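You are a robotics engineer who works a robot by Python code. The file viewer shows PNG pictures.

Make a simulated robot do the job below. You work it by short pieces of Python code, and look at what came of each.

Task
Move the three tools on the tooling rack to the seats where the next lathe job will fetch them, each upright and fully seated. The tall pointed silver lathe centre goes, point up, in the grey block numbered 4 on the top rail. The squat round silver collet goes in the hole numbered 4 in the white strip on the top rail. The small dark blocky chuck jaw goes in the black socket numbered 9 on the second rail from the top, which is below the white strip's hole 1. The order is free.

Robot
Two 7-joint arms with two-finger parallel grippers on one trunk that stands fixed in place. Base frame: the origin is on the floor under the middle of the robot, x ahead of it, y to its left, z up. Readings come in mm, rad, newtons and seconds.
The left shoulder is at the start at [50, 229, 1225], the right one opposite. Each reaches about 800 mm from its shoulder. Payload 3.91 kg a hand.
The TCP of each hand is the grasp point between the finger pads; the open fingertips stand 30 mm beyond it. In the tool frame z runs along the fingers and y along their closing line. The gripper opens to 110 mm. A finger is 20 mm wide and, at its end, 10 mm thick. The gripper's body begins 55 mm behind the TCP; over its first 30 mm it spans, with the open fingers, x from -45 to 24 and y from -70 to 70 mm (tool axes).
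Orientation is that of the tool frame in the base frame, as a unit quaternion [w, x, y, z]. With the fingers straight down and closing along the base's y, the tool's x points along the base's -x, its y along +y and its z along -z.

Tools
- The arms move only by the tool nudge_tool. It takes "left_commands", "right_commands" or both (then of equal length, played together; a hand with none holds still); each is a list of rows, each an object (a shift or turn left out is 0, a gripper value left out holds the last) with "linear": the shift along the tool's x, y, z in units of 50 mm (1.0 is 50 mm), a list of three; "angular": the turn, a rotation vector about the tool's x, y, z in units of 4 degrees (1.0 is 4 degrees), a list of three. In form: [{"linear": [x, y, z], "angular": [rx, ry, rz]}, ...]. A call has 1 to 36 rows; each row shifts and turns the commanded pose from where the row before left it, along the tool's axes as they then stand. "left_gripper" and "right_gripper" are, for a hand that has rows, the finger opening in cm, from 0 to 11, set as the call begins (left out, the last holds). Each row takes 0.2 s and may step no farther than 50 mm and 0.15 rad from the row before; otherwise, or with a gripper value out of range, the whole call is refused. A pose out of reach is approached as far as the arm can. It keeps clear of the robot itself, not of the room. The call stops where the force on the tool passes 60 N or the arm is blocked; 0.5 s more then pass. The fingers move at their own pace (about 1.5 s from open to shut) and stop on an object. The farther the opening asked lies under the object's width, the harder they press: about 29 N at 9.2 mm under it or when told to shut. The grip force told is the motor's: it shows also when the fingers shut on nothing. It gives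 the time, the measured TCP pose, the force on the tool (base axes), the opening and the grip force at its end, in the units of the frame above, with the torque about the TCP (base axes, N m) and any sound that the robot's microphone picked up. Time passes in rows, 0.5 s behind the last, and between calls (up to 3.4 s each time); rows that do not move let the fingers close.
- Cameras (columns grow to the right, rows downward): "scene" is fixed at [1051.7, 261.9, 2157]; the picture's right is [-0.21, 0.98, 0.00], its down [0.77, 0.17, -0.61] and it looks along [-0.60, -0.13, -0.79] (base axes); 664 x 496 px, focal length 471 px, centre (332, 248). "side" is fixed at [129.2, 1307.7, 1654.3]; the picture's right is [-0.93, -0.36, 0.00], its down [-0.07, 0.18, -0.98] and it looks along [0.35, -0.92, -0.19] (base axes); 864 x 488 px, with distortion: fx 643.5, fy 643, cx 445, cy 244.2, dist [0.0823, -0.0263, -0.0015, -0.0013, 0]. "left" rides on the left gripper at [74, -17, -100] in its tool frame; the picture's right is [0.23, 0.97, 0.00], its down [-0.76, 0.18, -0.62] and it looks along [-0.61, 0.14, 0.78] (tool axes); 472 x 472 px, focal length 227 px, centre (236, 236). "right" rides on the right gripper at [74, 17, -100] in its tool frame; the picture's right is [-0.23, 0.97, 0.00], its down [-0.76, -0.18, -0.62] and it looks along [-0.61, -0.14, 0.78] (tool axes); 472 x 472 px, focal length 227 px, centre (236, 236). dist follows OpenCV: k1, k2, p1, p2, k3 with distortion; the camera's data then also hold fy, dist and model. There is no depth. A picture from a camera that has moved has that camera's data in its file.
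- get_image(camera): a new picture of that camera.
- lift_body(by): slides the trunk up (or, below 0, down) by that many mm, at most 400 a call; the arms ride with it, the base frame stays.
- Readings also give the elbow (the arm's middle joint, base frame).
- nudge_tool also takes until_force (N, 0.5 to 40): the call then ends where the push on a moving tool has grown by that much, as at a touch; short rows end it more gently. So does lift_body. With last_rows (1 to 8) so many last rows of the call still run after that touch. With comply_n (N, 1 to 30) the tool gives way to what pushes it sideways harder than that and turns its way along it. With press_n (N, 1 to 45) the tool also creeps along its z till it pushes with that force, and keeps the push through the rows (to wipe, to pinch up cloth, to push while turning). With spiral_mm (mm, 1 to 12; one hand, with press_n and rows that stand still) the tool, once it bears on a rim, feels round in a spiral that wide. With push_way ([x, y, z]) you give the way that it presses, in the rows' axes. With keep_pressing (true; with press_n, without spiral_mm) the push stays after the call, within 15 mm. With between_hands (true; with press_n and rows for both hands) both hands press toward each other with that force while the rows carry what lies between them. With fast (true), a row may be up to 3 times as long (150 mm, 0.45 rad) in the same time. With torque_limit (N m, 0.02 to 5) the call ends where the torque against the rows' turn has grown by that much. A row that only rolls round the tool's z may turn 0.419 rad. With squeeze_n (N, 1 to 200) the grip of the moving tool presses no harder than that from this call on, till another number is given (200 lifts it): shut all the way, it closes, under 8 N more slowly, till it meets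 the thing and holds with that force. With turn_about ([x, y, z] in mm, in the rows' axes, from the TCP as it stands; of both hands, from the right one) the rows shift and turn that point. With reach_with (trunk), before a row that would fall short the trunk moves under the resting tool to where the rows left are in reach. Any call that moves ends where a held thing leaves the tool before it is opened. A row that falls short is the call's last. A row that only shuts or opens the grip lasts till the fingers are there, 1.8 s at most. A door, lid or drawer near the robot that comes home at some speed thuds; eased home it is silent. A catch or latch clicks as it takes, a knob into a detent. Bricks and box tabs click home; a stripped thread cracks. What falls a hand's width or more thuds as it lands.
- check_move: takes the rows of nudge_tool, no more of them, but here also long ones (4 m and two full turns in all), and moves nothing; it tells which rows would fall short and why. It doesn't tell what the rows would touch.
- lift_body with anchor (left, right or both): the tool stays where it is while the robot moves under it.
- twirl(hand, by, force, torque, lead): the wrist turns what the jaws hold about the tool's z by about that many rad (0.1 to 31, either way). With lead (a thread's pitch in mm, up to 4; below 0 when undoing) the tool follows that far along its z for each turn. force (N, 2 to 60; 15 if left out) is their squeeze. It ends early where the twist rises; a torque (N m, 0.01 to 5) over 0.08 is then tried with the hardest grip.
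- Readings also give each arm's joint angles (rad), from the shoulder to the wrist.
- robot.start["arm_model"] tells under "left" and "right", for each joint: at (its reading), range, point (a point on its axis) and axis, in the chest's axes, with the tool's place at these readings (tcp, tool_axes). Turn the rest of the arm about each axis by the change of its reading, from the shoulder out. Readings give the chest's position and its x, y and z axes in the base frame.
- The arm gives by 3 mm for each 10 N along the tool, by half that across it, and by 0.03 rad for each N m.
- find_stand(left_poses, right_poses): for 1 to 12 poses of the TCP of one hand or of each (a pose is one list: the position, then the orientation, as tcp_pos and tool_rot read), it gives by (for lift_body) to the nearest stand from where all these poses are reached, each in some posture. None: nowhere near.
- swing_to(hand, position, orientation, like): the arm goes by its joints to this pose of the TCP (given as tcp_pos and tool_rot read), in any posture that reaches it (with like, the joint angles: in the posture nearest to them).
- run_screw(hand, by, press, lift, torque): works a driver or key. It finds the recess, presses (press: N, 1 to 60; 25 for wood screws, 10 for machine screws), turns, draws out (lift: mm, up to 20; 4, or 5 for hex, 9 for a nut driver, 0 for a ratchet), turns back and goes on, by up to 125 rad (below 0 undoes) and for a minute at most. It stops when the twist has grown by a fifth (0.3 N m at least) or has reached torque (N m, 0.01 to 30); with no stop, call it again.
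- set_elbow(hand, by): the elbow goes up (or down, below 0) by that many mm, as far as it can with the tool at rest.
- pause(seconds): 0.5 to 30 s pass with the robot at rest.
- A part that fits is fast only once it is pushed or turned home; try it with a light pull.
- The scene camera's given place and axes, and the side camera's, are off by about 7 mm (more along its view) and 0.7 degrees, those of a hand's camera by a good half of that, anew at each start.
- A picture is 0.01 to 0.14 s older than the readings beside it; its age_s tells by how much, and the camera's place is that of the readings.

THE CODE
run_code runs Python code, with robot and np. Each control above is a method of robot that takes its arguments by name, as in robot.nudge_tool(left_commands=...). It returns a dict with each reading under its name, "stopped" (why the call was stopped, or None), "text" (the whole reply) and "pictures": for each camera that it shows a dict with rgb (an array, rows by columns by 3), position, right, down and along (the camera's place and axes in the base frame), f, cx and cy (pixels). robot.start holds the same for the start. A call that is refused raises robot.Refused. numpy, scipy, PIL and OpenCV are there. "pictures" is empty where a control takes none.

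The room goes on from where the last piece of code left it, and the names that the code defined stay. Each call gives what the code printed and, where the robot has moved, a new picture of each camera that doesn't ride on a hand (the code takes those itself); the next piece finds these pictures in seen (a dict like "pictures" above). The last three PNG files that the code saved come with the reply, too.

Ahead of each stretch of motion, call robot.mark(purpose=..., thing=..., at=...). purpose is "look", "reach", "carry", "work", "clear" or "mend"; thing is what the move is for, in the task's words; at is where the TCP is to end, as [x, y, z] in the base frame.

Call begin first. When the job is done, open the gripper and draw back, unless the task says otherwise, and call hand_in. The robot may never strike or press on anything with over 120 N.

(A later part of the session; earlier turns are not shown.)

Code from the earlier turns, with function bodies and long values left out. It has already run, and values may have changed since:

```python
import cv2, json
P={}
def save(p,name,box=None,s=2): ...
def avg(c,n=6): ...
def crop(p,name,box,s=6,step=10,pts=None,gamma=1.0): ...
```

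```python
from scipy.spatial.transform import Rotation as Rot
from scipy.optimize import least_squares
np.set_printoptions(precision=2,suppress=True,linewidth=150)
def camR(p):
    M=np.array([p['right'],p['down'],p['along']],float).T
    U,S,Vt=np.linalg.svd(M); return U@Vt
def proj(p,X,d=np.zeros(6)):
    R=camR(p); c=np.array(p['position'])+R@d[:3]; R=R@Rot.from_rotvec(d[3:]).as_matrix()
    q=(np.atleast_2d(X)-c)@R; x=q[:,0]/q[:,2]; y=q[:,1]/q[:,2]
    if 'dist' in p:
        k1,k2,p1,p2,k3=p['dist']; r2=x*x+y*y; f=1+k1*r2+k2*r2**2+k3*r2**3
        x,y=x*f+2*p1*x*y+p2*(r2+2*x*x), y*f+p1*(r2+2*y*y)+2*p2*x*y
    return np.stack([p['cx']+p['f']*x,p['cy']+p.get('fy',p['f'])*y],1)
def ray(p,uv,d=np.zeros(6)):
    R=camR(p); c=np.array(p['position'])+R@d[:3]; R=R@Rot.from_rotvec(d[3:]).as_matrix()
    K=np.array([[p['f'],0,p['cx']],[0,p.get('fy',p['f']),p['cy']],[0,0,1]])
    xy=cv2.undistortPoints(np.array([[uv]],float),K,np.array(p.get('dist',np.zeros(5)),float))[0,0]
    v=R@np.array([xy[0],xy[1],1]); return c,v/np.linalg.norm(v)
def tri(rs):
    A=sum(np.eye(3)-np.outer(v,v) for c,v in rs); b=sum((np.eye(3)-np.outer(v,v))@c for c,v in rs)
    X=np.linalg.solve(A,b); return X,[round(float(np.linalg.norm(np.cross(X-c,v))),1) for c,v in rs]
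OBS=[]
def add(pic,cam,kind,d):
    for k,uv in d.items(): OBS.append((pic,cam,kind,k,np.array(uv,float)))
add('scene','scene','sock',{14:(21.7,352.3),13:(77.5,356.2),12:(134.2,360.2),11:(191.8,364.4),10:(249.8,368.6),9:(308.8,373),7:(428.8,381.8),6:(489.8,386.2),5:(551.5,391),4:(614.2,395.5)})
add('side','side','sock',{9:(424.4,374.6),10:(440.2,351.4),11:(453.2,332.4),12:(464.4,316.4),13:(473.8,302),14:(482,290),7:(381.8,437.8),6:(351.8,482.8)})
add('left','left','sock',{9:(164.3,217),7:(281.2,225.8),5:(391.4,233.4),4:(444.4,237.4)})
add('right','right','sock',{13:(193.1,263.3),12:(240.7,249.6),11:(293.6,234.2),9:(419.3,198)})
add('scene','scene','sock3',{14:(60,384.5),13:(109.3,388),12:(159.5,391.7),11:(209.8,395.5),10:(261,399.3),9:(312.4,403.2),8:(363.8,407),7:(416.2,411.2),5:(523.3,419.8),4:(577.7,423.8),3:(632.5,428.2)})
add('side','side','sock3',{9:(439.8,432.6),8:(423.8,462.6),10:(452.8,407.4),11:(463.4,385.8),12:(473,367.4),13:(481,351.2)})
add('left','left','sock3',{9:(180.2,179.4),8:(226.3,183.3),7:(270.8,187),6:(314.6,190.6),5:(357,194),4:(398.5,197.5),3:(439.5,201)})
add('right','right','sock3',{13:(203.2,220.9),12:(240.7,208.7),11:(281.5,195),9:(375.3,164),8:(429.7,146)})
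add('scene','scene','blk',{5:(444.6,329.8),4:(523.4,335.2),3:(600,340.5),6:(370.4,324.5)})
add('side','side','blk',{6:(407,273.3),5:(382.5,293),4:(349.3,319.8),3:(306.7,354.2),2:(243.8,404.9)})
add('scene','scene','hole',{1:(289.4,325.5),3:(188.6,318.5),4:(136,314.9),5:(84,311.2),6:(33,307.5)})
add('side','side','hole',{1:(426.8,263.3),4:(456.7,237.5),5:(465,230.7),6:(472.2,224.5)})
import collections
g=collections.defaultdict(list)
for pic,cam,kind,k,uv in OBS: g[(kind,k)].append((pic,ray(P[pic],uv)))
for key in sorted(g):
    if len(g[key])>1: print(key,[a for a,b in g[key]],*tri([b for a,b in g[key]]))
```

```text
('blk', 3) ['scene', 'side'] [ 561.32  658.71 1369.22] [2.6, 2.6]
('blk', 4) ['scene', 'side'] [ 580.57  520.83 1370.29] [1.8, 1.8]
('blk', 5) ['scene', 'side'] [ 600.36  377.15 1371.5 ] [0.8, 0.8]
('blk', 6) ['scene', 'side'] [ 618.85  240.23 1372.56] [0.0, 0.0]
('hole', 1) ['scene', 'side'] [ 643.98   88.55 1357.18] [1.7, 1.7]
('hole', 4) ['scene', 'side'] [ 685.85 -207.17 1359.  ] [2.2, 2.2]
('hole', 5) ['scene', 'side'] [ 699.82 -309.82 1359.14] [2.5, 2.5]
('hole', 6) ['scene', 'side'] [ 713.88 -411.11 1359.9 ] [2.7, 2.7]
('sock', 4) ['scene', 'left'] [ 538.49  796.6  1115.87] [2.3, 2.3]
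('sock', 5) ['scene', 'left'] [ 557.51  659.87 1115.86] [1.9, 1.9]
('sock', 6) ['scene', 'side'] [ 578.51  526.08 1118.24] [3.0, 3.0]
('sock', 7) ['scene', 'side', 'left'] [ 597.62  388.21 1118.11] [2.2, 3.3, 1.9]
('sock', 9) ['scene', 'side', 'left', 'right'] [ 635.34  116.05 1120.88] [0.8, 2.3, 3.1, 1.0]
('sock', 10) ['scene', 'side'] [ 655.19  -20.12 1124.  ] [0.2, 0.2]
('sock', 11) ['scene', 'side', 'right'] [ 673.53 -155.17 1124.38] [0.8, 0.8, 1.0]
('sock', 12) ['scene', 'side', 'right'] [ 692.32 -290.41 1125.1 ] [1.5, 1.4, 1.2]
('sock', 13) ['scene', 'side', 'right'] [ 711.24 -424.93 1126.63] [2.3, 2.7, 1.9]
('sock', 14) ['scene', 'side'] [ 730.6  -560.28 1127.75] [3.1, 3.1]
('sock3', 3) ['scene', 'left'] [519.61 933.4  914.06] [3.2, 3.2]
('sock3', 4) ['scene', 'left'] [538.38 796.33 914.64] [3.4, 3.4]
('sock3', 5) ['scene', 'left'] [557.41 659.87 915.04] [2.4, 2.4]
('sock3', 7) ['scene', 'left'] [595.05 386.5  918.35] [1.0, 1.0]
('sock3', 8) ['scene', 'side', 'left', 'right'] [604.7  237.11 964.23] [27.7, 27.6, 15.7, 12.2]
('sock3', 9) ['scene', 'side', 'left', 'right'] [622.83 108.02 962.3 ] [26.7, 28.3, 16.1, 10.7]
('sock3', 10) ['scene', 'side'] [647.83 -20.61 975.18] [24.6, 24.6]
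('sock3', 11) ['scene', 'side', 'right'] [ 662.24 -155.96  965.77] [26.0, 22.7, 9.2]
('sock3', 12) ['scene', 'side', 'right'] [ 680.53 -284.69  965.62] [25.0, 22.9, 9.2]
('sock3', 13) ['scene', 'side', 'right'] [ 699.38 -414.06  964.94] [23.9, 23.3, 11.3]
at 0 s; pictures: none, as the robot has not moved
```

```python
OBS=[(a,b,c,(k+1 if (a=='side' and c=='sock3') else k),uv) for a,b,c,k,uv in OBS]
names=['x0','y0','yaw','ps','z2','z3','ub','pb','vb','zb','uh','ph','vh','zh']
x_init=np.array([616,252,0.138,137.5,1120,920,-12,140,0,1371,-165,100,0,1358.])
cams=['scene','side','left','right']
def rack(m,u,v,z):
    c,s=np.cos(m['yaw']),np.sin(m['yaw'])
    return np.array([m['x0']-s*u+c*v,m['y0']+c*u+s*v,z])
def unrack(m,X):
    c,s=np.cos(m['yaw']),np.sin(m['yaw']); dx,dy=X[0]-m['x0'],X[1]-m['y0']
    return np.array([-s*dx+c*dy,c*dx+s*dy,X[2]])
def fit(OBS,verbose=True):
    keys=sorted({(c,k) for a,b,c,k,uv in OBS if c not in('sock','sock3')},key=str)
    g=collections.defaultdict(list)
    for pic,cam,kind,k,uv in OBS: g[(kind,k)].append(ray(P[pic],uv))
    m0=dict(zip(names,x_init))
    X0=[unrack(m0,tri(g[k])[0]) if len(g[k])>1 else None for k in keys]
    keys=[k for k,x in zip(keys,X0) if x is not None]; X0=[x for x in X0 if x is not None]
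    def unpack(x):
        m=dict(zip(names,x[:len(names)])); D={c:x[len(names)+6*i:len(names)+6*i+6] for i,c in enumerate(cams)}
        F=dict(zip(keys,x[len(names)+24:].reshape(-1,3))); return m,D,F
    def pt(m,F,kind,k):
        if kind=='sock': return rack(m,-(k-8)*m['ps'],0,m['z2'])
        if kind=='sock3': return rack(m,-(k-8)*m['ps'],0,m['z3'])
        if (kind,k) in F: return rack(m,*F[(kind,k)])
    def res(x,show=False):
        m,D,F=unpack(x); r=[]
        for pic,cam,kind,k,uv in OBS:
            X=pt(m,F,kind,k)
            if X is None: continue
            e=proj(P[pic],X,D[cam])[0]-uv
            dist=np.linalg.norm(X-P[pic]['position'])
            sg=np.hypot(0.3,0.4*P[pic]['f']/dist) if cam in('left','right') else 0.3
            r+=list(e/sg)
            if show and np.abs(e).max()>2*sg: print('res',pic,kind,k,e)
        for c in cams:
            s=1 if c in('scene','side') else 0.55
            r+=list(D[c][:3]/(np.array([4,4,7])*s))+list(D[c][3:]/(np.radians(0.45)*s))
        for (kind,k),v in F.items():
            if kind=='blk': r+=[(v[1]-m['vb'])/0.2,(v[2]-m['zb'])/0.1]
            if kind=='hole': r+=[(v[1]-m['vh'])/0.2,(v[2]-m['zh'])/0.1]
        r+=list((x[:len(names)]-x_init)/1000)
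        return np.array(r)
    x=np.concatenate([x_init,np.zeros(24),np.ravel(X0)])
    s=least_squares(res,x,x_scale='jac'); m,D,F=unpack(s.x)
    if verbose:
        res(s.x,True); cov=np.linalg.inv(s.jac.T@s.jac); sd=np.sqrt(np.diag(cov))
        print('cost',s.cost,len(s.fun)); print({k:(round(float(v),4),round(float(e),3)) for (k,v),e in zip(m.items(),sd) if e<100})
        for c in cams: print(c,D[c][:3],np.degrees(D[c][3:]))
        for k in F: print(k,F[k],rack(m,*F[k]))
    return m,D,F
add('scene','scene','pt',{'tip':(378.4,264.6),'collet':(234.4,312.9),'jaw':(371,370.4)})
add('side','side','pt',{'tip':(405.8,168.5),'collet':(437.8,238.2),'jaw':(405.2,384.3)})
add('left','left','pt',{'jaw':(224.6,232.3)})
m,D,F=fit(OBS)
```

```text
res side sock3 9 [0.66 0.37]
res side hole 1 [-0.62  0.28]
cost 37.94935417706726 210
{'x0': (619.4749, 2.091), 'y0': (254.4954, 1.785), 'yaw': (0.1401, 0.002), 'ps': (138.7308, 0.54), 'z2': (1112.1668, 2.711), 'z3': (909.555, 3.379), 'vb': (0.1821, 0.509), 'zb': (1364.4298, 2.118), 'vh': (4.3138, 0.521), 'zh': (1347.7916, 2.195)}
scene [ 3.48  2.32 -4.88] [-0.19 -0.11  0.02]
side [-0.57 -1.45  6.53] [-0.46 -0.14 -0.37]
left [-0.04 -0.6   0.13] [-0.16  0.25  0.09]
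right [-0.6  -0.28 -1.34] [ 0.3  -0.45 -0.07]
('blk', 3) [ 412.75    0.25 1364.43] [ 562.07  663.24 1364.43]
('blk', 4) [ 273.57    0.22 1364.42] [ 581.48  525.41 1364.42]
('blk', 5) [ 127.84    0.17 1364.43] [ 601.79  381.11 1364.43]
('blk', 6) [ -11.47    0.09 1364.43] [ 621.16  243.15 1364.43]
('hole', 1) [-166.76    4.23 1347.8 ] [ 646.96   89.96 1347.8 ]
('hole', 4) [-469.5     4.36 1347.79] [ 689.38 -209.8  1347.79]
('hole', 5) [-574.5     4.34 1347.79] [ 704.02 -313.77 1347.79]
('hole', 6) [-678.63    4.32 1347.79] [ 718.54 -416.88 1347.79]
('pt', 'collet') [-268.01    4.71 1383.14] [ 661.57  -10.23 1383.14]
('pt', 'jaw') [   3.67   -0.19 1151.7 ] [ 618.78  258.1  1151.7 ]
('pt', 'tip') [ -10.93   -0.   1559.  ] [ 621.    243.67 1559.  ]
at 0 s; pictures: none, as the robot has not moved
```

```python
def onz(pic,cam,uv,z):
    c,v=ray(P[pic],uv,D[cam]); return unrack(m,c+v*(z-c[2])/v[2])
def onv(pic,cam,uv,vv):
    c,v=ray(P[pic],uv,D[cam]); a=unrack(m,c); b=unrack(m,c+v)-a; return a+b*(vv-a[1])/b[1]
def onu(pic,cam,uv,uu):
    c,v=ray(P[pic],uv,D[cam]); a=unrack(m,c); b=unrack(m,c+v)-a; return a+b*(uu-a[0])/b[0]
print('block2 corners',[onz('side','side',q,m['zb']) for q in [(193.6,420.6),(249.8,426.4),(289.8,391)]])
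print('block2 bottom',onv('side','side',(251,458.3),-30),'rail bottom',onv('side','side',(311,446),-30))
print('blk hole',[onz('scene','scene',q,m['zb']) for q in [(434,329),(455.2,330.6),(443.5,320.6),(445.7,339)]])
print('blk hole floor edge',onv('scene','scene',(441,329.5),-19.5))
print('strip hole',[onz('scene','scene',q,m['zh']) for q in [(276.8,325.5),(302,325),(290,314),(288.5,336.8)]])
print('strip corners',[onz('scene','scene',q,m['zh']) for q in [(319,310.6),(316,346.5)]])
print('collet',[onz('scene','scene',q,1383) for q in [(215,313.4),(254,312.3)]], [onu('side','side',q,-268) for q in [(422,241),(422,252),(453.6,241),(453.6,252)]])
print('centre',[onu('side','side',q,-11) for q in [(389.5,200),(424,200),(389.7,221.5),(424,221.5),(395,227),(418,227),(396.7,272),(417,272),(393,188.5),(420,188.5)]])
print('jaw top',[onz('scene','scene',q,1151.7) for q in [(364,364),(378,364.3),(378.7,377),(363.3,376.7)]])
print('jaw top side',[onz('side','side',q,1151.7) for q in [(400.3,379.3),(414.5,380.2),(410.3,390.3),(396,389.5)]])
print('jaw top left',[onz('left','left',q,1151.7) for q in [(217,227),(232,227.3),(232,237.8),(217.2,237.6)]])
print('sock',[onz('side','side',q,m['z2']) for q in [(418.3,374.6),(430.6,374.6),(415,375),(434.5,375)]])
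AM=robot.start['arm_model']
def fk(hand,q,chest=np.array([0,0,1225.])):
    a=AM[hand]; R=np.eye(3); t=np.zeros(3); pts=[]
    for i in range(7):
        ax=np.array(a['axis'][i]); ax/=np.linalg.norm(ax); p=np.array(a['point'][i])
        pts.append(R@p+t+chest)
        Ri=Rot.from_rotvec(ax*(q[i]-a['at'][i])).as_matrix()
        t=R@(p-Ri@p)+t; R=R@Ri
    return R@np.array(a['tcp'])+t+chest, R@np.array(a['tool_axes']).T, np.array(pts)
def q2R(q): return Rot.from_quat([q[1],q[2],q[3],q[0]]).as_matrix()
def R2q(R):
    x,y,z,w=Rot.from_matrix(R).as_quat(); return [float(w),float(x),float(y),float(z)]
def Rlev(yaw,pitch):
    z=np.array([np.cos(yaw)*np.cos(pitch),np.sin(yaw)*np.cos(pitch),-np.sin(pitch)]); y=np.array([np.sin(yaw),-np.cos(yaw),0]); return np.array([np.cross(y,z),y,z]).T
def ik(hand,p,R,q0,chest=np.array([0,0,1225.]),w=0.5):
    rg=np.array(AM[hand]['range']); q0=np.clip(q0,rg[:,0]+1e-3,rg[:,1]-1e-3)
    def f(q):
        a,b,_=fk(hand,q,chest); return np.r_[a-p,300*Rot.from_matrix(b@R.T).as_rotvec(),w*(q-q0)]
    s=least_squares(f,q0,bounds=(rg[:,0],rg[:,1])); return s.x,np.linalg.norm(s.fun[:6])
for hand,pts in [('left',[rack(m,-11,-130,1450),rack(m,-11,0,1440),rack(m,273,0,1490),rack(m,0,-130,1160),rack(m,0,0,1135),rack(m,-139,0,1135)]),('right',[rack(m,-268,-130,1400),rack(m,-268,4,1370),rack(m,-470,4,1400)])]:
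    for q in [np.array(AM[hand]['at'])+[0,0,0,0,0,-2,3.1],np.array([0.8,0.5,0,1.8,0,0.8,0])]:
        for p in pts:
            q,e=ik(hand,p,Rlev(m['yaw'],0),q); print(hand,p,q,round(e,2),fk(hand,q)[2][3])
```

```text
block2 corners [array([ 596.54,   29.04, 1364.43]), array([ 595.62,  -28.81, 1364.43]), array([ 515.18,  -28.78, 1364.43])]
block2 bottom [ 598.    -30.   1333.52] rail bottom [ 471.44  -30.   1278.22]
blk hole [array([ 108.15,    0.11, 1364.43]), array([ 147.59,    0.44, 1364.43]), array([ 127.14,  -19.22, 1364.43]), array([ 128.63,   19.26, 1364.43])]
blk hole floor edge [ 128.93  -19.5  1328.37]
strip hole [array([-190.58,    6.59, 1347.79]), array([-142.2 ,    1.8 , 1347.79]), array([-168.5 ,  -20.47, 1347.79]), array([-164.85,   28.73, 1347.79])]
strip corners [array([-112.45,  -32.42, 1347.79]), array([-110.82,   44.68, 1347.79])]
collet [array([-304.11,    8.7 , 1383.  ]), array([-231.4 ,    0.77, 1383.  ])] [array([-268.  ,   41.08, 1375.06]), array([-268.  ,   41.12, 1349.69]), array([-268.  ,  -31.83, 1378.78]), array([-268.  ,  -32.05, 1353.72])]
centre [array([ -11.  ,   31.86, 1500.64]), array([ -11.  ,  -33.42, 1503.05]), array([ -11.  ,   31.98, 1460.82]), array([ -11.  ,  -33.38, 1463.72]), array([ -11.  ,   21.89, 1451.01]), array([ -11.  ,  -22.03, 1453.04]), array([ -11.  ,   19.43, 1365.84]), array([ -11.  ,  -19.89, 1368.29]), array([ -11.  ,   24.91, 1521.93]), array([ -11.  ,  -25.99, 1523.61])]
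jaw top [array([ -12.87,  -14.61, 1151.7 ]), array([  18.81,  -16.32, 1151.7 ]), array([  20.9 ,   13.64, 1151.7 ]), array([ -13.35,   15.56, 1151.7 ])]
jaw top side [array([ -15.36,   15.19, 1151.7 ]), array([ -17.78,  -12.6 , 1151.7 ]), array([  28.42,  -17.8 , 1151.7 ]), array([  31.34,    9.  , 1151.7 ])]
jaw top left [array([ -13.65,  -11.88, 1151.7 ]), array([  19.21,  -13.95, 1151.7 ]), array([  21.58,   15.75, 1151.7 ]), array([ -12.04,   18.11, 1151.7 ])]
sock [array([-136.14,   13.12, 1112.17]), array([-142.42,  -12.21, 1112.17]), array([-132.41,   19.32, 1112.17]), array([-142.36,  -20.77, 1112.17])]
left [ 492.29  225.44 1450.  ] [ 2.97  0.73 -2.39  2.09 -2.26  1.03  1.67] 0.01 [ 106.14  424.99 1459.37]
left [ 621.01  243.6  1440.  ] [ 2.65  0.59 -2.4   1.67 -2.41  0.81  1.69] 0.0 [ 188.2   391.5  1450.81]
left [ 581.34  524.82 1490.  ] [ 2.7   1.12 -2.28  1.3  -1.73  0.5   0.43] 0.01 [ 125.26  501.54 1353.65]
left [ 490.75  236.34 1160.  ] [ 2.33  0.53 -2.57  2.38 -2.86  1.59  2.37] 43.57 [ 258.92  377.63 1400.37]
left [ 619.47  254.5  1135.  ] [ 2.17  0.46 -2.57  1.86 -2.86  1.22  2.32] 55.58 [ 293.38  357.16 1369.35]
left [ 638.89  116.86 1135.  ] [ 2.04  0.14 -2.53  1.7  -2.86  1.32  2.45] 0.0 [ 331.96  262.54 1350.97]
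left [ 492.29  225.44 1450.  ] [-0.03  2.57  0.55  2.09  0.9  -0.88 -1.32] 0.01 [  74.63  389.06 1490.08]
left [ 621.01  243.6  1440.  ] [-0.47  2.57  0.71  1.67  0.74 -0.79 -1.43] 0.0 [ 185.18  386.87 1455.87]
left [ 581.34  524.82 1490.  ] [-0.42  2.03  0.83  1.3   1.43 -0.49 -2.71] 0.01 [ 123.85  500.63 1356.38]
left [ 490.75  236.34 1160.  ] [-1.15  2.2   0.83  2.39 -0.14 -1.53 -1.12] 0.0 [ 232.89  471.1  1291.6 ]
left [ 619.47  254.5  1135.  ] [-1.15  2.44  0.71  1.88 -0.11 -1.22 -0.88] 0.0 [ 279.96  419.43 1310.71]
left [ 638.89  116.86 1135.  ] [-1.15  2.57  0.88  1.91  0.07 -1.22 -1.03] 68.31 [ 300.37  384.91 1322.46]
right [ 528.18  -29.04 1400.  ] [ 2.65  0.31 -2.17  1.93 -2.41  1.01  1.97] 0.01 [ 201.36 -308.66 1484.28]
right [ 660.87  -10.32 1370.  ] [ 2.35  0.14 -2.23  1.43 -2.54  0.79  1.95] 0.0 [ 278.7  -257.65 1433.22]
right [ 689.09 -210.34 1400.  ] [ 2.42  0.56 -2.36  1.45 -2.66  0.43  1.83] 0.0 [ 238.26 -381.89 1419.08]
right [ 528.18  -29.04 1400.  ] [ 1.61  0.33 -1.01  1.93 -2.86  1.54  1.05] 0.01 [ 347.72 -314.65 1247.57]
right [ 660.87  -10.32 1370.  ] [ 1.72  0.27 -1.31  1.43 -2.86  1.08  1.21] 0.0 [ 349.65 -294.06 1274.6 ]
right [ 689.09 -210.34 1400.  ] [ 1.75  0.7  -1.27  1.45 -2.55  0.75  0.92] 0.0 [ 293.67 -415.09 1274.74]
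at 0 s; pictures: none, as the robot has not moved
```

```python
rng=np.random.default_rng(0)
def sols(hand,p,R,n=40,chest=np.array([0,0,1225.])):
    rg=np.array(AM[hand]['range']); out=[]
    for i in range(n):
        q,e=ik(hand,p,R,rng.uniform(rg[:,0],rg[:,1]),chest,w=0.2)
        if e<0.5: out.append((min((q-rg[:,0]).min(),(rg[:,1]-q).min()),q))
    out.sort(key=lambda t:-t[0]); return out
for p in [rack(m,-11,0,1440),rack(m,0,0,1135)]:
    print(p)
    for mg,q in sols('left',p,Rlev(m['yaw'],0),60)[:14]: print(round(mg,2),q,fk('left',q)[2][3])
```

```text
[ 621.01  243.6  1440.  ]
0.84 [ 1.99  0.79 -1.44  1.67  0.54 -1.15 -1.99] [ 262.19  434.38 1321.36]
0.62 [ 2.35  0.75 -1.94  1.67  0.65 -1.   -1.74] [ 224.89  427.81 1387.42]
0.42 [ 1.39  0.45 -0.51  1.67  0.18 -1.37 -2.59] [ 332.33  354.27 1192.03]
0.38 [ 2.38  0.75 -1.98  1.67 -2.48  0.98  1.43] [ 221.55  425.79 1393.34]
0.33 [ 2.19  0.79 -1.71  1.67 -2.54  1.07  1.29] [ 241.98  434.19 1357.42]
0.29 [ 2.09  0.79 -1.58  1.67 -2.57  1.11  1.22] [ 251.79  435.27 1340.01]
0.28 [ 2.06  0.79 -1.54  1.67 -2.58  1.12  1.2 ] [ 255.07  435.21 1334.18]
0.26 [ 1.99  0.79 -1.44  1.67 -2.6   1.15  1.15] [ 262.01  434.38 1321.76]
0.2 [-0.86  2.37  1.3   1.67 -2.51  1.03  1.35] [ 232.55  431.37 1374.06]
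0.12 [ 1.29  0.19 -0.22  1.67 -0.02 -1.39 -2.88] [ 348.81  282.04 1158.7 ]
0.12 [-0.64  2.45  0.97  1.67 -2.44  0.91  1.53] [ 206.89  414.26 1418.8 ]
0.1 [-1.05  2.35  1.56  1.67 -2.57  1.11  1.22] [ 251.46  435.26 1340.61]
0.08 [-1.07  2.35  1.58  1.67 -2.57  1.11  1.21] [ 253.46  435.26 1337.04]
0.07 [ 1.31 -0.33  0.29  1.67  2.77  1.28 -0.27] [ 339.83  133.74 1166.56]
[ 619.47  254.5  1135.  ]
0.63 [ 0.7   0.71 -0.72  1.88 -0.33 -0.97 -1.98] [ 217.85  420.82 1047.45]
0.63 [ 0.75  0.75 -0.8   1.88 -0.33 -0.99 -1.91] [ 221.23  430.23 1061.66]
0.63 [ 1.01  0.87 -1.15  1.88 -0.3  -1.06 -1.66] [ 234.66  454.86 1118.32]
0.63 [ 0.67  0.69 -0.68  1.88 -0.33 -0.96 -2.01] [ 216.36  416.14 1041.16]
0.63 [ 0.85  0.81 -0.93  1.88 -0.32 -1.02 -1.8 ] [ 226.61  442.33 1084.3 ]
0.63 [ 0.64  0.66 -0.64  1.88 -0.33 -0.95 -2.05] [ 214.38  409.41 1032.84]
0.63 [ 1.07  0.89 -1.23  1.88 -0.29 -1.07 -1.61] [ 237.3   457.65 1129.44]
0.63 [ 1.14  0.9  -1.32  1.88 -0.28 -1.09 -1.56] [ 240.36  460.15 1142.38]
0.63 [ 1.16  0.91 -1.35  1.88 -0.28 -1.09 -1.55] [ 241.41  460.83 1146.84]
0.63 [ 1.13  0.9  -1.31  1.88 -0.28 -1.09 -1.57] [ 240.21  460.05 1141.75]
0.63 [ 1.27  0.92 -1.48  1.88 -0.27 -1.11 -1.47] [ 245.86  462.7  1165.68]
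0.63 [ 1.46  0.91 -1.72  1.88 -0.24 -1.14 -1.35] [ 253.6   462.1  1198.51]
0.63 [ 1.49  0.91 -1.76  1.88 -0.23 -1.14 -1.32] [ 254.91  461.52 1204.05]
0.63 [ 1.54  0.9  -1.82  1.88 -0.22 -1.15 -1.29] [ 257.12  460.22 1213.44]
at 0 s; pictures: none, as the robot has not moved
```

```python
q0=np.array(robot.start['left_joint angles'])
pre=rack(m,-11,-125,1470); Rg=Rlev(m['yaw'],0)
for seed in [[2.35,0.75,-1.94,2.0,0.65,-1.1,-1.74],[2.7,0.75,-2.1,2.0,0.8,-1.1,-1.6],[1.99,0.79,-1.44,2.0,0.54,-1.3,-1.99]]:
    q1,e=ik('left',pre,Rg,np.array(seed)); print(q1,e)
    p0=fk('left',q0)[0]
    for t in np.linspace(0,1,11):
        p,R,pts=fk('left',q0+(q1-q0)*t); d=(pre-p0); s=np.clip((p-p0)@d/(d@d),0,1)
        print(round(t,1),p,'tip rack',unrack(m,p+30*R[:,2]),'off',round(np.linalg.norm(p-p0-s*d)),R[:,2],'elbow',pts[3])
```

```text
[ 2.55  0.89 -1.84  2.02  0.83 -1.28 -1.78] 0.0004372670432265028
0.0 [ 386.15  229.17 1453.56] tip rack [   7.52 -234.57 1423.56] off 0 [ 0.  0. -1.] elbow [ 145.1   337.47 1500.11]
0.1 [ 419.12  170.85 1440.78] tip rack [ -63.9  -207.04 1412.34] off 60 [ 0.14 -0.29 -0.95] elbow [ 151.11  350.75 1492.3 ]
0.2 [ 439.16  113.27 1448.96] tip rack [-132.39 -193.6  1425.22] off 115 [ 0.24 -0.56 -0.79] elbow [ 156.49  363.8  1483.81]
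0.3 [ 451.1    68.11 1474.49] tip rack [-185.39 -186.88 1457.98] off 160 [ 0.31 -0.78 -0.55] elbow [ 161.19  376.61 1474.68]
0.4 [ 460.68   43.06 1509.3 ] tip rack [-215.06 -179.11 1501.28] off 189 [ 0.38 -0.88 -0.27] elbow [ 165.15  389.15 1464.97]
0.5 [ 472.15   40.7  1542.98] tip rack [-219.15 -165.04 1543.06] off 201 [ 0.48 -0.88  0.  ] elbow [ 168.34  401.39 1454.72]
0.6 [ 486.65   58.93 1565.5 ] tip rack [-200.29 -143.79 1571.7 ] off 193 [ 0.61 -0.76  0.21] elbow [ 170.72  413.29 1443.99]
0.7 [ 501.77   92.48 1569.7 ] tip rack [-164.16 -119.   1578.96] off 167 [ 0.76 -0.57  0.31] elbow [ 172.26  424.83 1432.84]
0.8 [ 512.44  135.01 1552.94] tip rack [-117.21  -97.58 1561.81] off 124 [ 0.89 -0.34  0.3 ] elbow [ 172.92  435.98 1421.32]
0.9 [ 512.6   180.86 1517.55] tip rack [ -64.94  -87.44 1522.97] off 67 [ 0.98 -0.1   0.18] elbow [ 172.69  446.72 1409.5 ]
1.0 [ 497.24  226.14 1470.  ] tip rack [ -11.  -95. 1470.] off 0 [0.99 0.14 0.  ] elbow [ 171.53  457.   1397.45]
[ 2.77  0.83 -2.11  2.02  0.88 -1.15 -1.67] 0.00023402714358040523
0.0 [ 386.15  229.17 1453.56] tip rack [   7.52 -234.57 1423.56] off 0 [ 0.  0. -1.] elbow [ 145.1   337.47 1500.11]
0.1 [ 415.6   176.07 1443.37] tip rack [ -57.76 -209.65 1414.8 ] off 54 [ 0.14 -0.27 -0.95] elbow [ 145.8   349.34 1494.88]
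0.2 [ 434.82  123.45 1451.44] tip rack [-120.78 -195.99 1427.14] off 105 [ 0.25 -0.53 -0.81] elbow [ 146.25  361.01 1489.2 ]
0.3 [ 447.51   81.25 1474.6 ] tip rack [-170.78 -187.74 1456.89] off 147 [ 0.33 -0.74 -0.59] elbow [ 146.46  372.46 1483.08]
0.4 [ 458.2    56.43 1506.04] tip rack [-200.53 -178.61 1496.15] off 175 [ 0.41 -0.85 -0.33] elbow [ 146.42  383.69 1476.53]
0.5 [ 470.33   51.94 1536.84] tip rack [-207.24 -164.2  1534.58] off 188 [ 0.52 -0.85 -0.08] elbow [ 146.1   394.66 1469.57]
0.6 [ 484.87   66.75 1558.04] tip rack [-192.26 -143.61 1561.83] off 183 [ 0.64 -0.76  0.13] elbow [ 145.51  405.37 1462.2 ]
0.7 [ 499.74   96.9  1562.83] tip rack [-159.82 -119.87 1570.  ] off 159 [ 0.78 -0.58  0.24] elbow [ 144.64  415.78 1454.45]
0.8 [ 510.42  136.93 1548.14] tip rack [-115.47  -99.09 1555.53] off 119 [ 0.9  -0.35  0.25] elbow [ 143.49  425.89 1446.33]
0.9 [ 511.25  181.44 1515.35] tip rack [ -64.48  -88.64 1520.06] off 65 [ 0.98 -0.11  0.16] elbow [ 142.04  435.67 1437.86]
1.0 [ 497.24  226.14 1470.  ] tip rack [ -11.  -95. 1470.] off 0 [0.99 0.14 0.  ] elbow [ 140.29  445.1  1429.06]
[ 2.12  0.89 -1.33  2.02  0.7  -1.47 -1.98] 0.00036424180366934544
0.0 [ 386.15  229.17 1453.56] tip rack [   7.52 -234.57 1423.56] off 0 [ 0.  0. -1.] elbow [ 145.1   337.47 1500.11]
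0.1 [ 424.99  157.99 1434.74] tip rack [ -78.03 -203.39 1406.46] off 74 [ 0.13 -0.31 -0.94] elbow [ 161.86  350.22 1488.22]
0.2 [ 444.9    88.33 1441.32] tip rack [-159.08 -192.58 1418.31] off 141 [ 0.2  -0.61 -0.77] elbow [ 177.01  362.89 1474.87]
0.3 [ 453.59   35.35 1469.71] tip rack [-219.64 -191.02 1454.9 ] off 192 [ 0.25 -0.83 -0.49] elbow [ 190.4   375.46 1460.23]
0.4 [ 459.85    8.3  1509.98] tip rack [-250.57 -187.27 1504.73] off 223 [ 0.31 -0.94 -0.18] elbow [ 201.89  387.89 1444.49]
0.5 [ 469.83    9.24 1549.05] tip rack [-250.56 -174.15 1552.66] off 232 [ 0.41 -0.91  0.12] elbow [ 211.38  400.17 1427.86]
0.6 [ 484.89   34.1  1574.72] tip rack [-224.5  -150.88 1584.63] off 219 [ 0.55 -0.77  0.33] elbow [ 218.76  412.24 1410.57]
0.7 [ 501.62   75.32 1579.01] tip rack [-180.49 -122.7  1591.51] off 186 [ 0.72 -0.56  0.42] elbow [ 223.97  424.07 1392.85]
0.8 [ 513.62  124.82 1559.87] tip rack [-126.7   -98.35 1571.03] off 136 [ 0.87 -0.32  0.37] elbow [ 226.98  435.62 1374.94]
0.9 [ 513.9   176.3  1520.95] tip rack [ -69.13  -86.9  1527.5 ] off 73 [ 0.97 -0.08  0.22] elbow [ 227.76  446.82 1357.09]
1.0 [ 497.24  226.14 1470.  ] tip rack [ -11.  -95. 1470.] off 0 [0.99 0.14 0.  ] elbow [ 226.35  457.63 1339.56]
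at 0 s; pictures: none, as the robot has not moved
```

```python
def brief(r,h):
    print('t',r['time_s'],'stopped',r['stopped']); p=np.array(r[h+'_tcp_pos']); R=q2R(r[h+'_tool_rot'])
    print(' pos',p,'rack',unrack(m,p),'rot err(deg, base)',np.degrees(Rot.from_matrix(R@Rlev(m['yaw'],0).T).as_rotvec()))
    print(' F',r[h+'_wrist_force'],'T',r[h+'_ft_torque'],'gap',r[h+'_finger_gap'],'grip',r[h+'_grip_force'],'q',r[h+'_joint angles'],'chest',r.get('chest position'))
pre=rack(m,-11,-135,1480)
q1,e=ik('left',pre,Rg,np.array([2.6,0.8,-2.0,2.0,0.8,-1.15,-1.65])); print(q1,e)
robot.mark(purpose='reach',thing='lathe centre',at=rack(m,-11,0,1480).tolist())
r=robot.swing_to(hand='left',position=pre.tolist(),orientation=R2q(Rg),like=q1.tolist())
print(r['text']); brief(r,'left')
P['L1']=avg('left'); save(P['L1'],'l.png',s=2.4)
```

```text
[ 2.7   0.86 -1.98  2.02  0.9  -1.22 -1.74] 0.0002833349829457809
Traceback (most recent call last):
  File "code11", line 9, in <module>
    r=robot.swing_to(hand='left',position=pre.tolist(),orientation=R2q(Rg),like=q1.tolist())
Refused: it found no way there; nothing moved
at 0 s; pictures: scene, side
```

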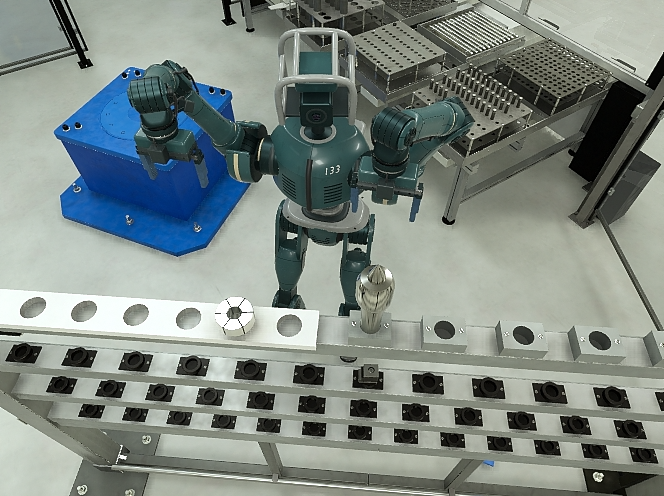

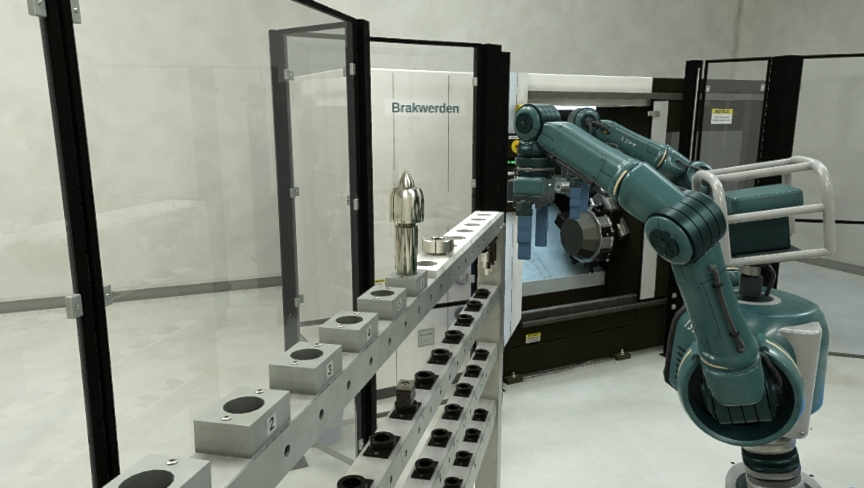

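```python
def rows_from(poses):
    rows=[]
    for (p0,R0),(p1,R1) in zip(poses[:-1],poses[1:]):
        rows.append({'linear':(R0.T@(p1-p0)/50).tolist(),'angular':(np.degrees(Rot.from_matrix(R0.T@R1).as_rotvec())/4).tolist()})
    return rows
def mx(rows): return max(np.linalg.norm(r['linear'])*50 for r in rows), max(np.radians(np.linalg.norm(r['angular'])*4) for r in rows), len(rows)
p0=fk('left',q0)[0]
print(max(np.linalg.norm((lambda p:(p-p0-np.clip((p-p0)@(pre-p0)/((pre-p0)@(pre-p0)),0,1)*(pre-p0)))(fk('left',q0+(q1-q0)*t)[0])) for t in np.linspace(0,1,41)))
poses=[fk('left',q0+(q1-q0)*t)[:2] for t in np.linspace(0,1,29)]
rows=rows_from(poses); print(mx(rows))
r=robot.check_move(left_commands=rows); print(r['text'])
R0=fk('left',q0)[1]
rv=Rot.from_matrix(R0.T@Rg).as_rotvec(); a=np.linalg.norm(rv); print(rv,a)
for v in [rv,rv/a*(a-2*np.pi)]:
    poses=[(p0+(pre-p0)*t,R0@Rot.from_rotvec(v*t).as_matrix()) for t in np.linspace(0,1,25)]
    rows=rows_from(poses); print(mx(rows)); r=robot.check_move(left_commands=rows); print(r['text'])
    q=q0.copy()
    for i,(p,R) in enumerate(poses):
        q,e=ik('left',p,R,q)
        if i%3==0: print(i,q,round(e,1),R[:,2])
```

```text
193.54993174168416
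(np.float64(24.74174352861196), np.float64(0.13339669233016693), 28)
every row is in reach
[-2.15  0.15  2.15] 3.042084783000625
(np.float64(4.361568880133169), np.float64(0.1267535326250267), 24)
left hand would fall short: row 3, 4, 5, 6, 7, 8, 9, 10, 11, 12, 13, 14, 15, 16, 17, 18, 19, 20, 21, 22, 23, 24 (row 3: joint 3, 6, 7 at its end (1 is at the shoulder); short by 4.0 mm and 0.087 rad; another posture of the arm reaches the last pose; with reach_with the robot looks for a place from which the rows are in reach)
0 [ 2.86  0.4  -2.4   1.13 -0.53  2.01 -2.69] 0.0 [ 0.  0. -1.]
3 [ 2.87  0.28 -2.44  1.16 -0.69  2.01 -3.  ] 11.0 [ 0.02  0.26 -0.96]
6 [ 2.81  0.36 -2.18  1.39 -1.02  2.01 -3.  ] 52.2 [ 0.1   0.5  -0.86]
9 [ 2.76  0.38 -2.06  1.64 -1.26  2.01 -3.  ] 99.1 [ 0.25  0.66 -0.71]
12 [ 2.73  0.36 -2.04  1.89 -1.46  2.01 -3.  ] 146.6 [ 0.42  0.74 -0.52]
15 [ 2.97  0.06 -2.57  2.12 -1.76  1.46 -3.  ] 177.9 [ 0.61  0.71 -0.34]
18 [ 2.97  0.02 -2.57  2.26 -2.02  1.47 -3.  ] 191.7 [ 0.79  0.59 -0.17]
21 [ 2.97 -0.06 -2.57  2.38 -2.21  1.5  -3.  ] 215.9 [ 0.92  0.39 -0.05]
24 [ 2.97 -0.19 -2.57  2.49 -2.34  1.55 -3.  ] 252.3 [0.99 0.14 0.  ]
(np.float64(4.361568880133169), np.float64(0.13504585517412374), 24)
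every row is in reach
0 [ 2.86  0.4  -2.4   1.13 -0.53  2.01 -2.69] 0.0 [ 0.  0. -1.]
3 [ 2.87  0.49 -2.44  1.13 -0.36  1.86 -2.4 ] 0.0 [ 0.06 -0.28 -0.96]
6 [ 2.93  0.6  -2.49  1.23 -0.25  1.62 -2.13] 0.0 [ 0.19 -0.5  -0.84]
9 [ 2.97  0.78 -2.42  1.41 -0.31  1.33 -1.78] 0.0 [ 0.37 -0.64 -0.67]
12 [ 2.97  0.96 -2.31  1.62 -0.52  1.01 -1.34] 0.0 [ 0.57 -0.67 -0.47]
15 [ 2.97  1.07 -2.25  1.82 -0.9   0.73 -0.75] 0.0 [ 0.76 -0.58 -0.28]
18 [ 2.97  1.08 -2.24  1.98 -1.55  0.62  0.15] 0.0 [ 0.91 -0.4  -0.12]
21 [ 2.91  0.98 -2.2   2.06 -2.08  0.82  0.97] 0.0 [ 0.99 -0.14 -0.02]
24 [ 2.84  0.81 -2.15  2.02 -2.21  1.14  1.48] 0.0 [0.99 0.14 0.  ]
at 0 s; pictures: scene, side
```

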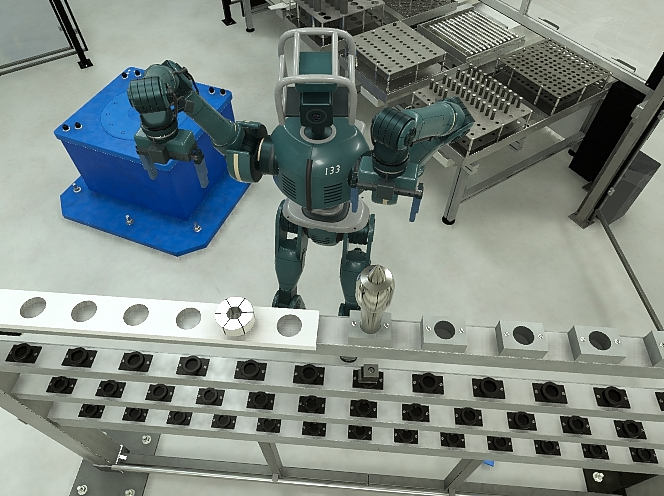

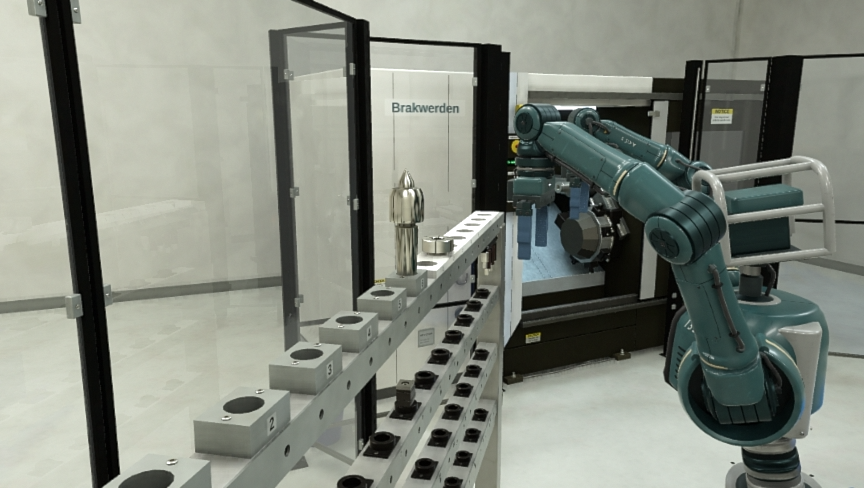

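```python
v=rv/a*(a-2*np.pi)
pB=[(p0+(pre-p0)*t,R0@Rot.from_rotvec(v*t).as_matrix()) for t in np.linspace(0,1,13)]
pA=[fk('left',q0+(q1-q0)*t)[:2] for t in np.linspace(0,1,21)]
for nm,pp in [('A',pA),('B',pB)]:
  for pitch in [0,15,25,35]:
    Rj=Rlev(m['yaw']+0.06,np.radians(pitch))
    rest=[(rack(m,-11,0,1480),Rg),(rack(m,-11,0,1535),Rg),(rack(m,273,0,1535),Rg),(rack(m,273,0,1480),Rg),(rack(m,273,-110,1480),Rg),
      (rack(m,0,-130,1170),Rj),(rack(m,0,-8,1138),Rj),(rack(m,0,-8,1170),Rj),(rack(m,-139,-8,1170),Rj),(rack(m,-139,-8,1138),Rj),(rack(m,-139,-130,1170),Rj)]
    r=robot.check_move(left_commands=rows_from(pp+rest)); print(nm,len(pp)-1,pitch,r['text'])
print({k:v for k,v in r.items() if k!='pictures'})
```

```text
A 20 0 every row is in reach
A 20 15 every row is in reach
A 20 25 every row is in reach
A 20 35 every row is in reach
B 12 0 left hand would fall short: row 18, 19, 20, 21, 22, 23 (row 18: joint 5 at its end (1 is at the shoulder); short by 160.0 mm and 0.017 rad; another posture of the arm reaches the last pose; with reach_with the robot looks for a place from which the rows are in reach)
B 12 15 every row is in reach
B 12 25 every row is in reach
B 12 35 every row is in reach
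{'stopped': None, 'text': 'every row is in reach', 'every row is in reach': ''}
at 0 s; pictures: scene, side
```

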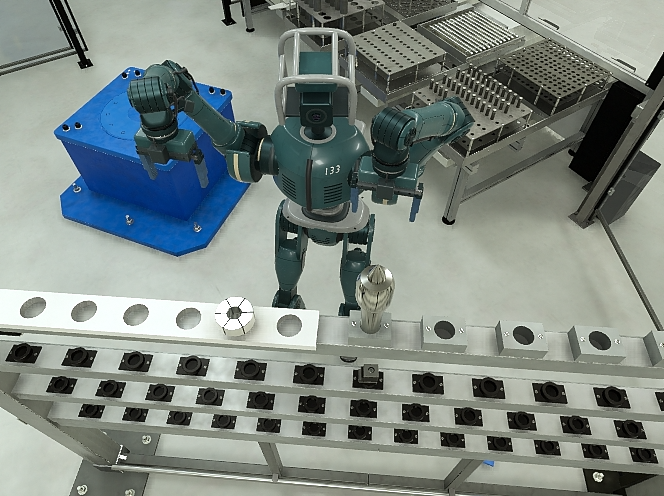

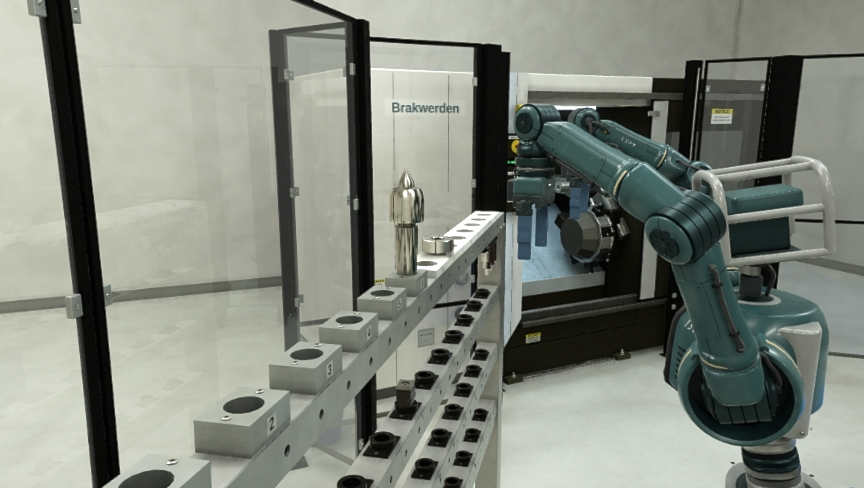

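```python
ST={h:(np.array(robot.start[h+'_tcp_pos']),q2R(robot.start[h+'_tool_rot'])) for h in('left','right')}
def ease(n,k=2):
    w=np.ones(n)
    for i in range(min(k,n//2)): w[i]=w[-1-i]=(i+1)/(k+1)
    return np.r_[0,np.cumsum(w)/w.sum()]
p0,R0=ST['left']
rv=Rot.from_matrix(R0.T@Rg).as_rotvec(); a=np.linalg.norm(rv); v=rv/a*(a-2*np.pi); print(v)
poses=[(p0+(pre-p0)*t,R0@Rot.from_rotvec(v*t).as_matrix()) for t in ease(25)]
rows=rows_from(poses); print(mx(rows), robot.check_move(left_commands=rows)['text'])
robot.mark(purpose='reach',thing='lathe centre',at=rack(m,-11,0,1480).tolist())
r=robot.nudge_tool(left_commands=rows); CMD={'left':poses[-1],'right':ST['right']}
print(r['text']); brief(r,'left')
P['L1']=avg('left'); save(P['L1'],'l.png',s=2.4)
```

```text
[ 2.29 -0.16 -2.29]
(np.float64(4.594101378477157), np.float64(0.1408975818657234), 25) every row is in reach
time_s: 5.5
left_tcp_pos: [488.4, 224.0, 1480.7]
left_tool_rot: [-0.049, 0.706, 0.053, 0.705]
left_wrist_force: [0.4, -0.4, 0.5]
left_ft_torque: [-0.04, -0.01, 0.01]
left_finger_gap: 109.9
left_grip_force: 0.0
left_joint angles: [2.566, 0.88, -1.81, 2.018, -2.283, 1.304, 1.347]
left_elbow: [168.0, 458.3, 1401.0]
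right_tcp_pos: [385.9, -228.3, 1452.9]
right_tool_rot: [0.0, 0.0, 1.0, 0.0]
right_wrist_force: [-0.7, -0.4, 0.7]
right_ft_torque: [0.01, 0.02, -0.02]
right_finger_gap: 110.1
right_grip_force: 0.0
right_joint angles: [2.857, 0.403, -2.384, 1.131, -0.541, 2.011, -2.677]
right_elbow: [145.1, -337.2, 1498.2]
left joints allow a turn about the tool's z of: [4.538, -2.443]
trunk travel left (down, up): [-445.0, 58.0]
chest position: [0.7, -0.5, 1224.2]
chest axes: [[1.0, 0.0, 0.0001], [0.0, 1.0, -0.0001], [-0.0001, 0.0001, 1.0]]
t 5.5 stopped None
 pos [ 488.4  224.  1480.7] rack [ -11.89 -134.05 1480.7 ] rot err(deg, base) [-0.33  0.06  0.24]
 F [0.4, -0.4, 0.5] T [-0.04, -0.01, 0.01] gap 109.9 grip 0.0 q [2.566, 0.88, -1.81, 2.018, -2.283, 1.304, 1.347] chest [0.7, -0.5, 1224.2]
at 6 s; pictures: scene, side, l.png
```

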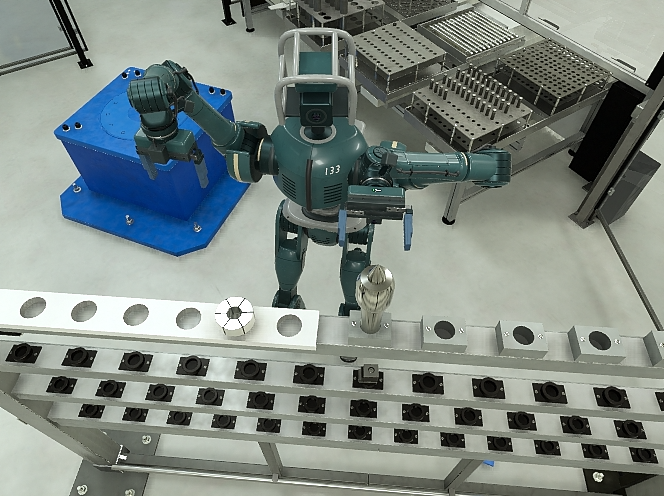

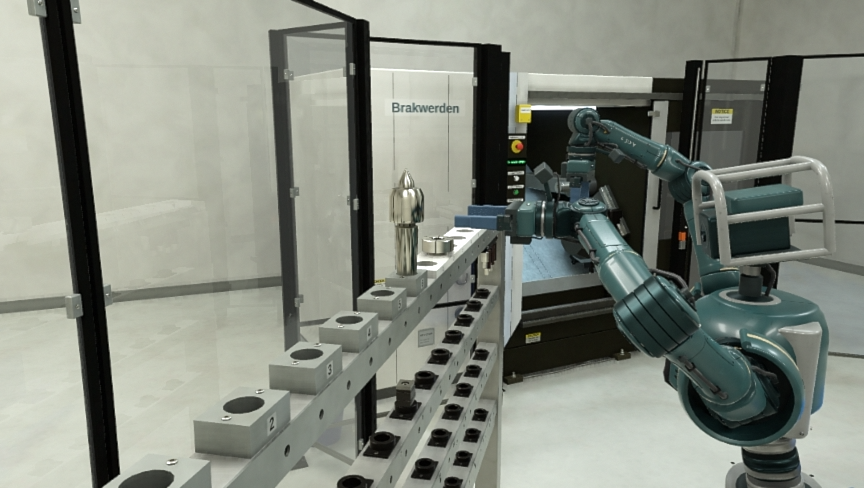

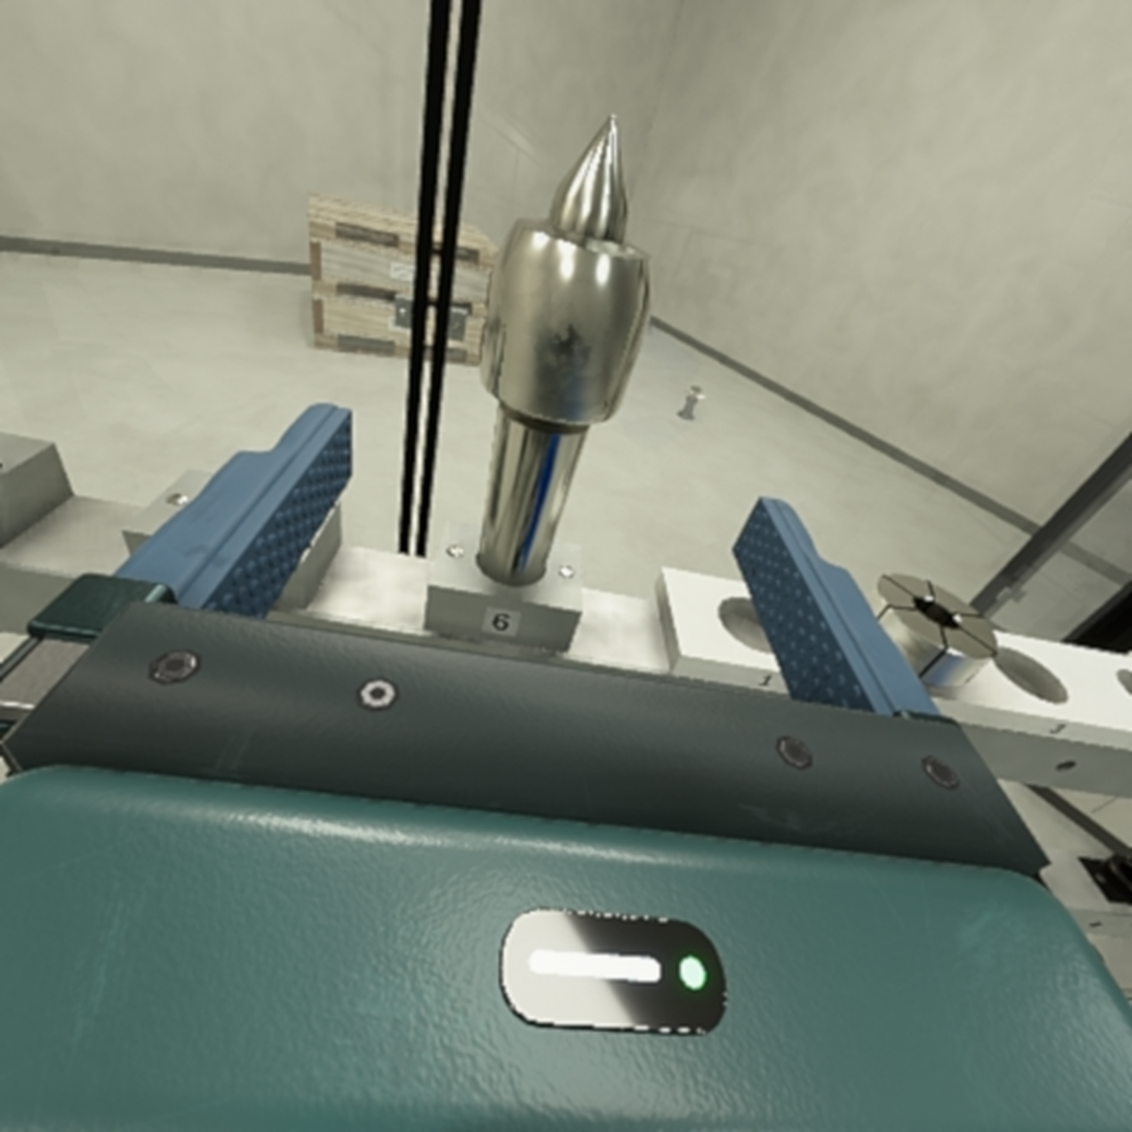

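```python
rr=robot.get_image(camera='left'); print(rr['text'])
P['S1']=avg('scene'); P['D1']=avg('side')
TL1=(np.array(r['left_tcp_pos']),q2R(r['left_tool_rot']))
print(TL1[1].T@(P['L1']['position']-TL1[0]), TL1[1].T@camR(P['L1']))
tips=np.array([TL1[0]+TL1[1]@np.array([sx*10,sy*55,30]) for sx in(1,-1) for sy in(1,-1)])
pts=np.vstack([tips]+[rack(m,*F[k]) for k in F])
crop(P['L1'],'a.png',(110,150,340,300),6,pts=proj(P['L1'],pts,D['left']))
crop(P['L1'],'b.png',(190,35,290,190),7,pts=proj(P['L1'],pts,D['left']))
crop(P['L1'],'c.png',(340,220,472,330),8,pts=proj(P['L1'],pts,D['left']))
```

```text
taken
[  73.2   -15.37 -100.31] [[ 0.23 -0.76 -0.61]
 [ 0.97  0.18  0.14]
 [-0.   -0.62  0.78]]
at 6 s; pictures: a.png, b.png, c.png
```

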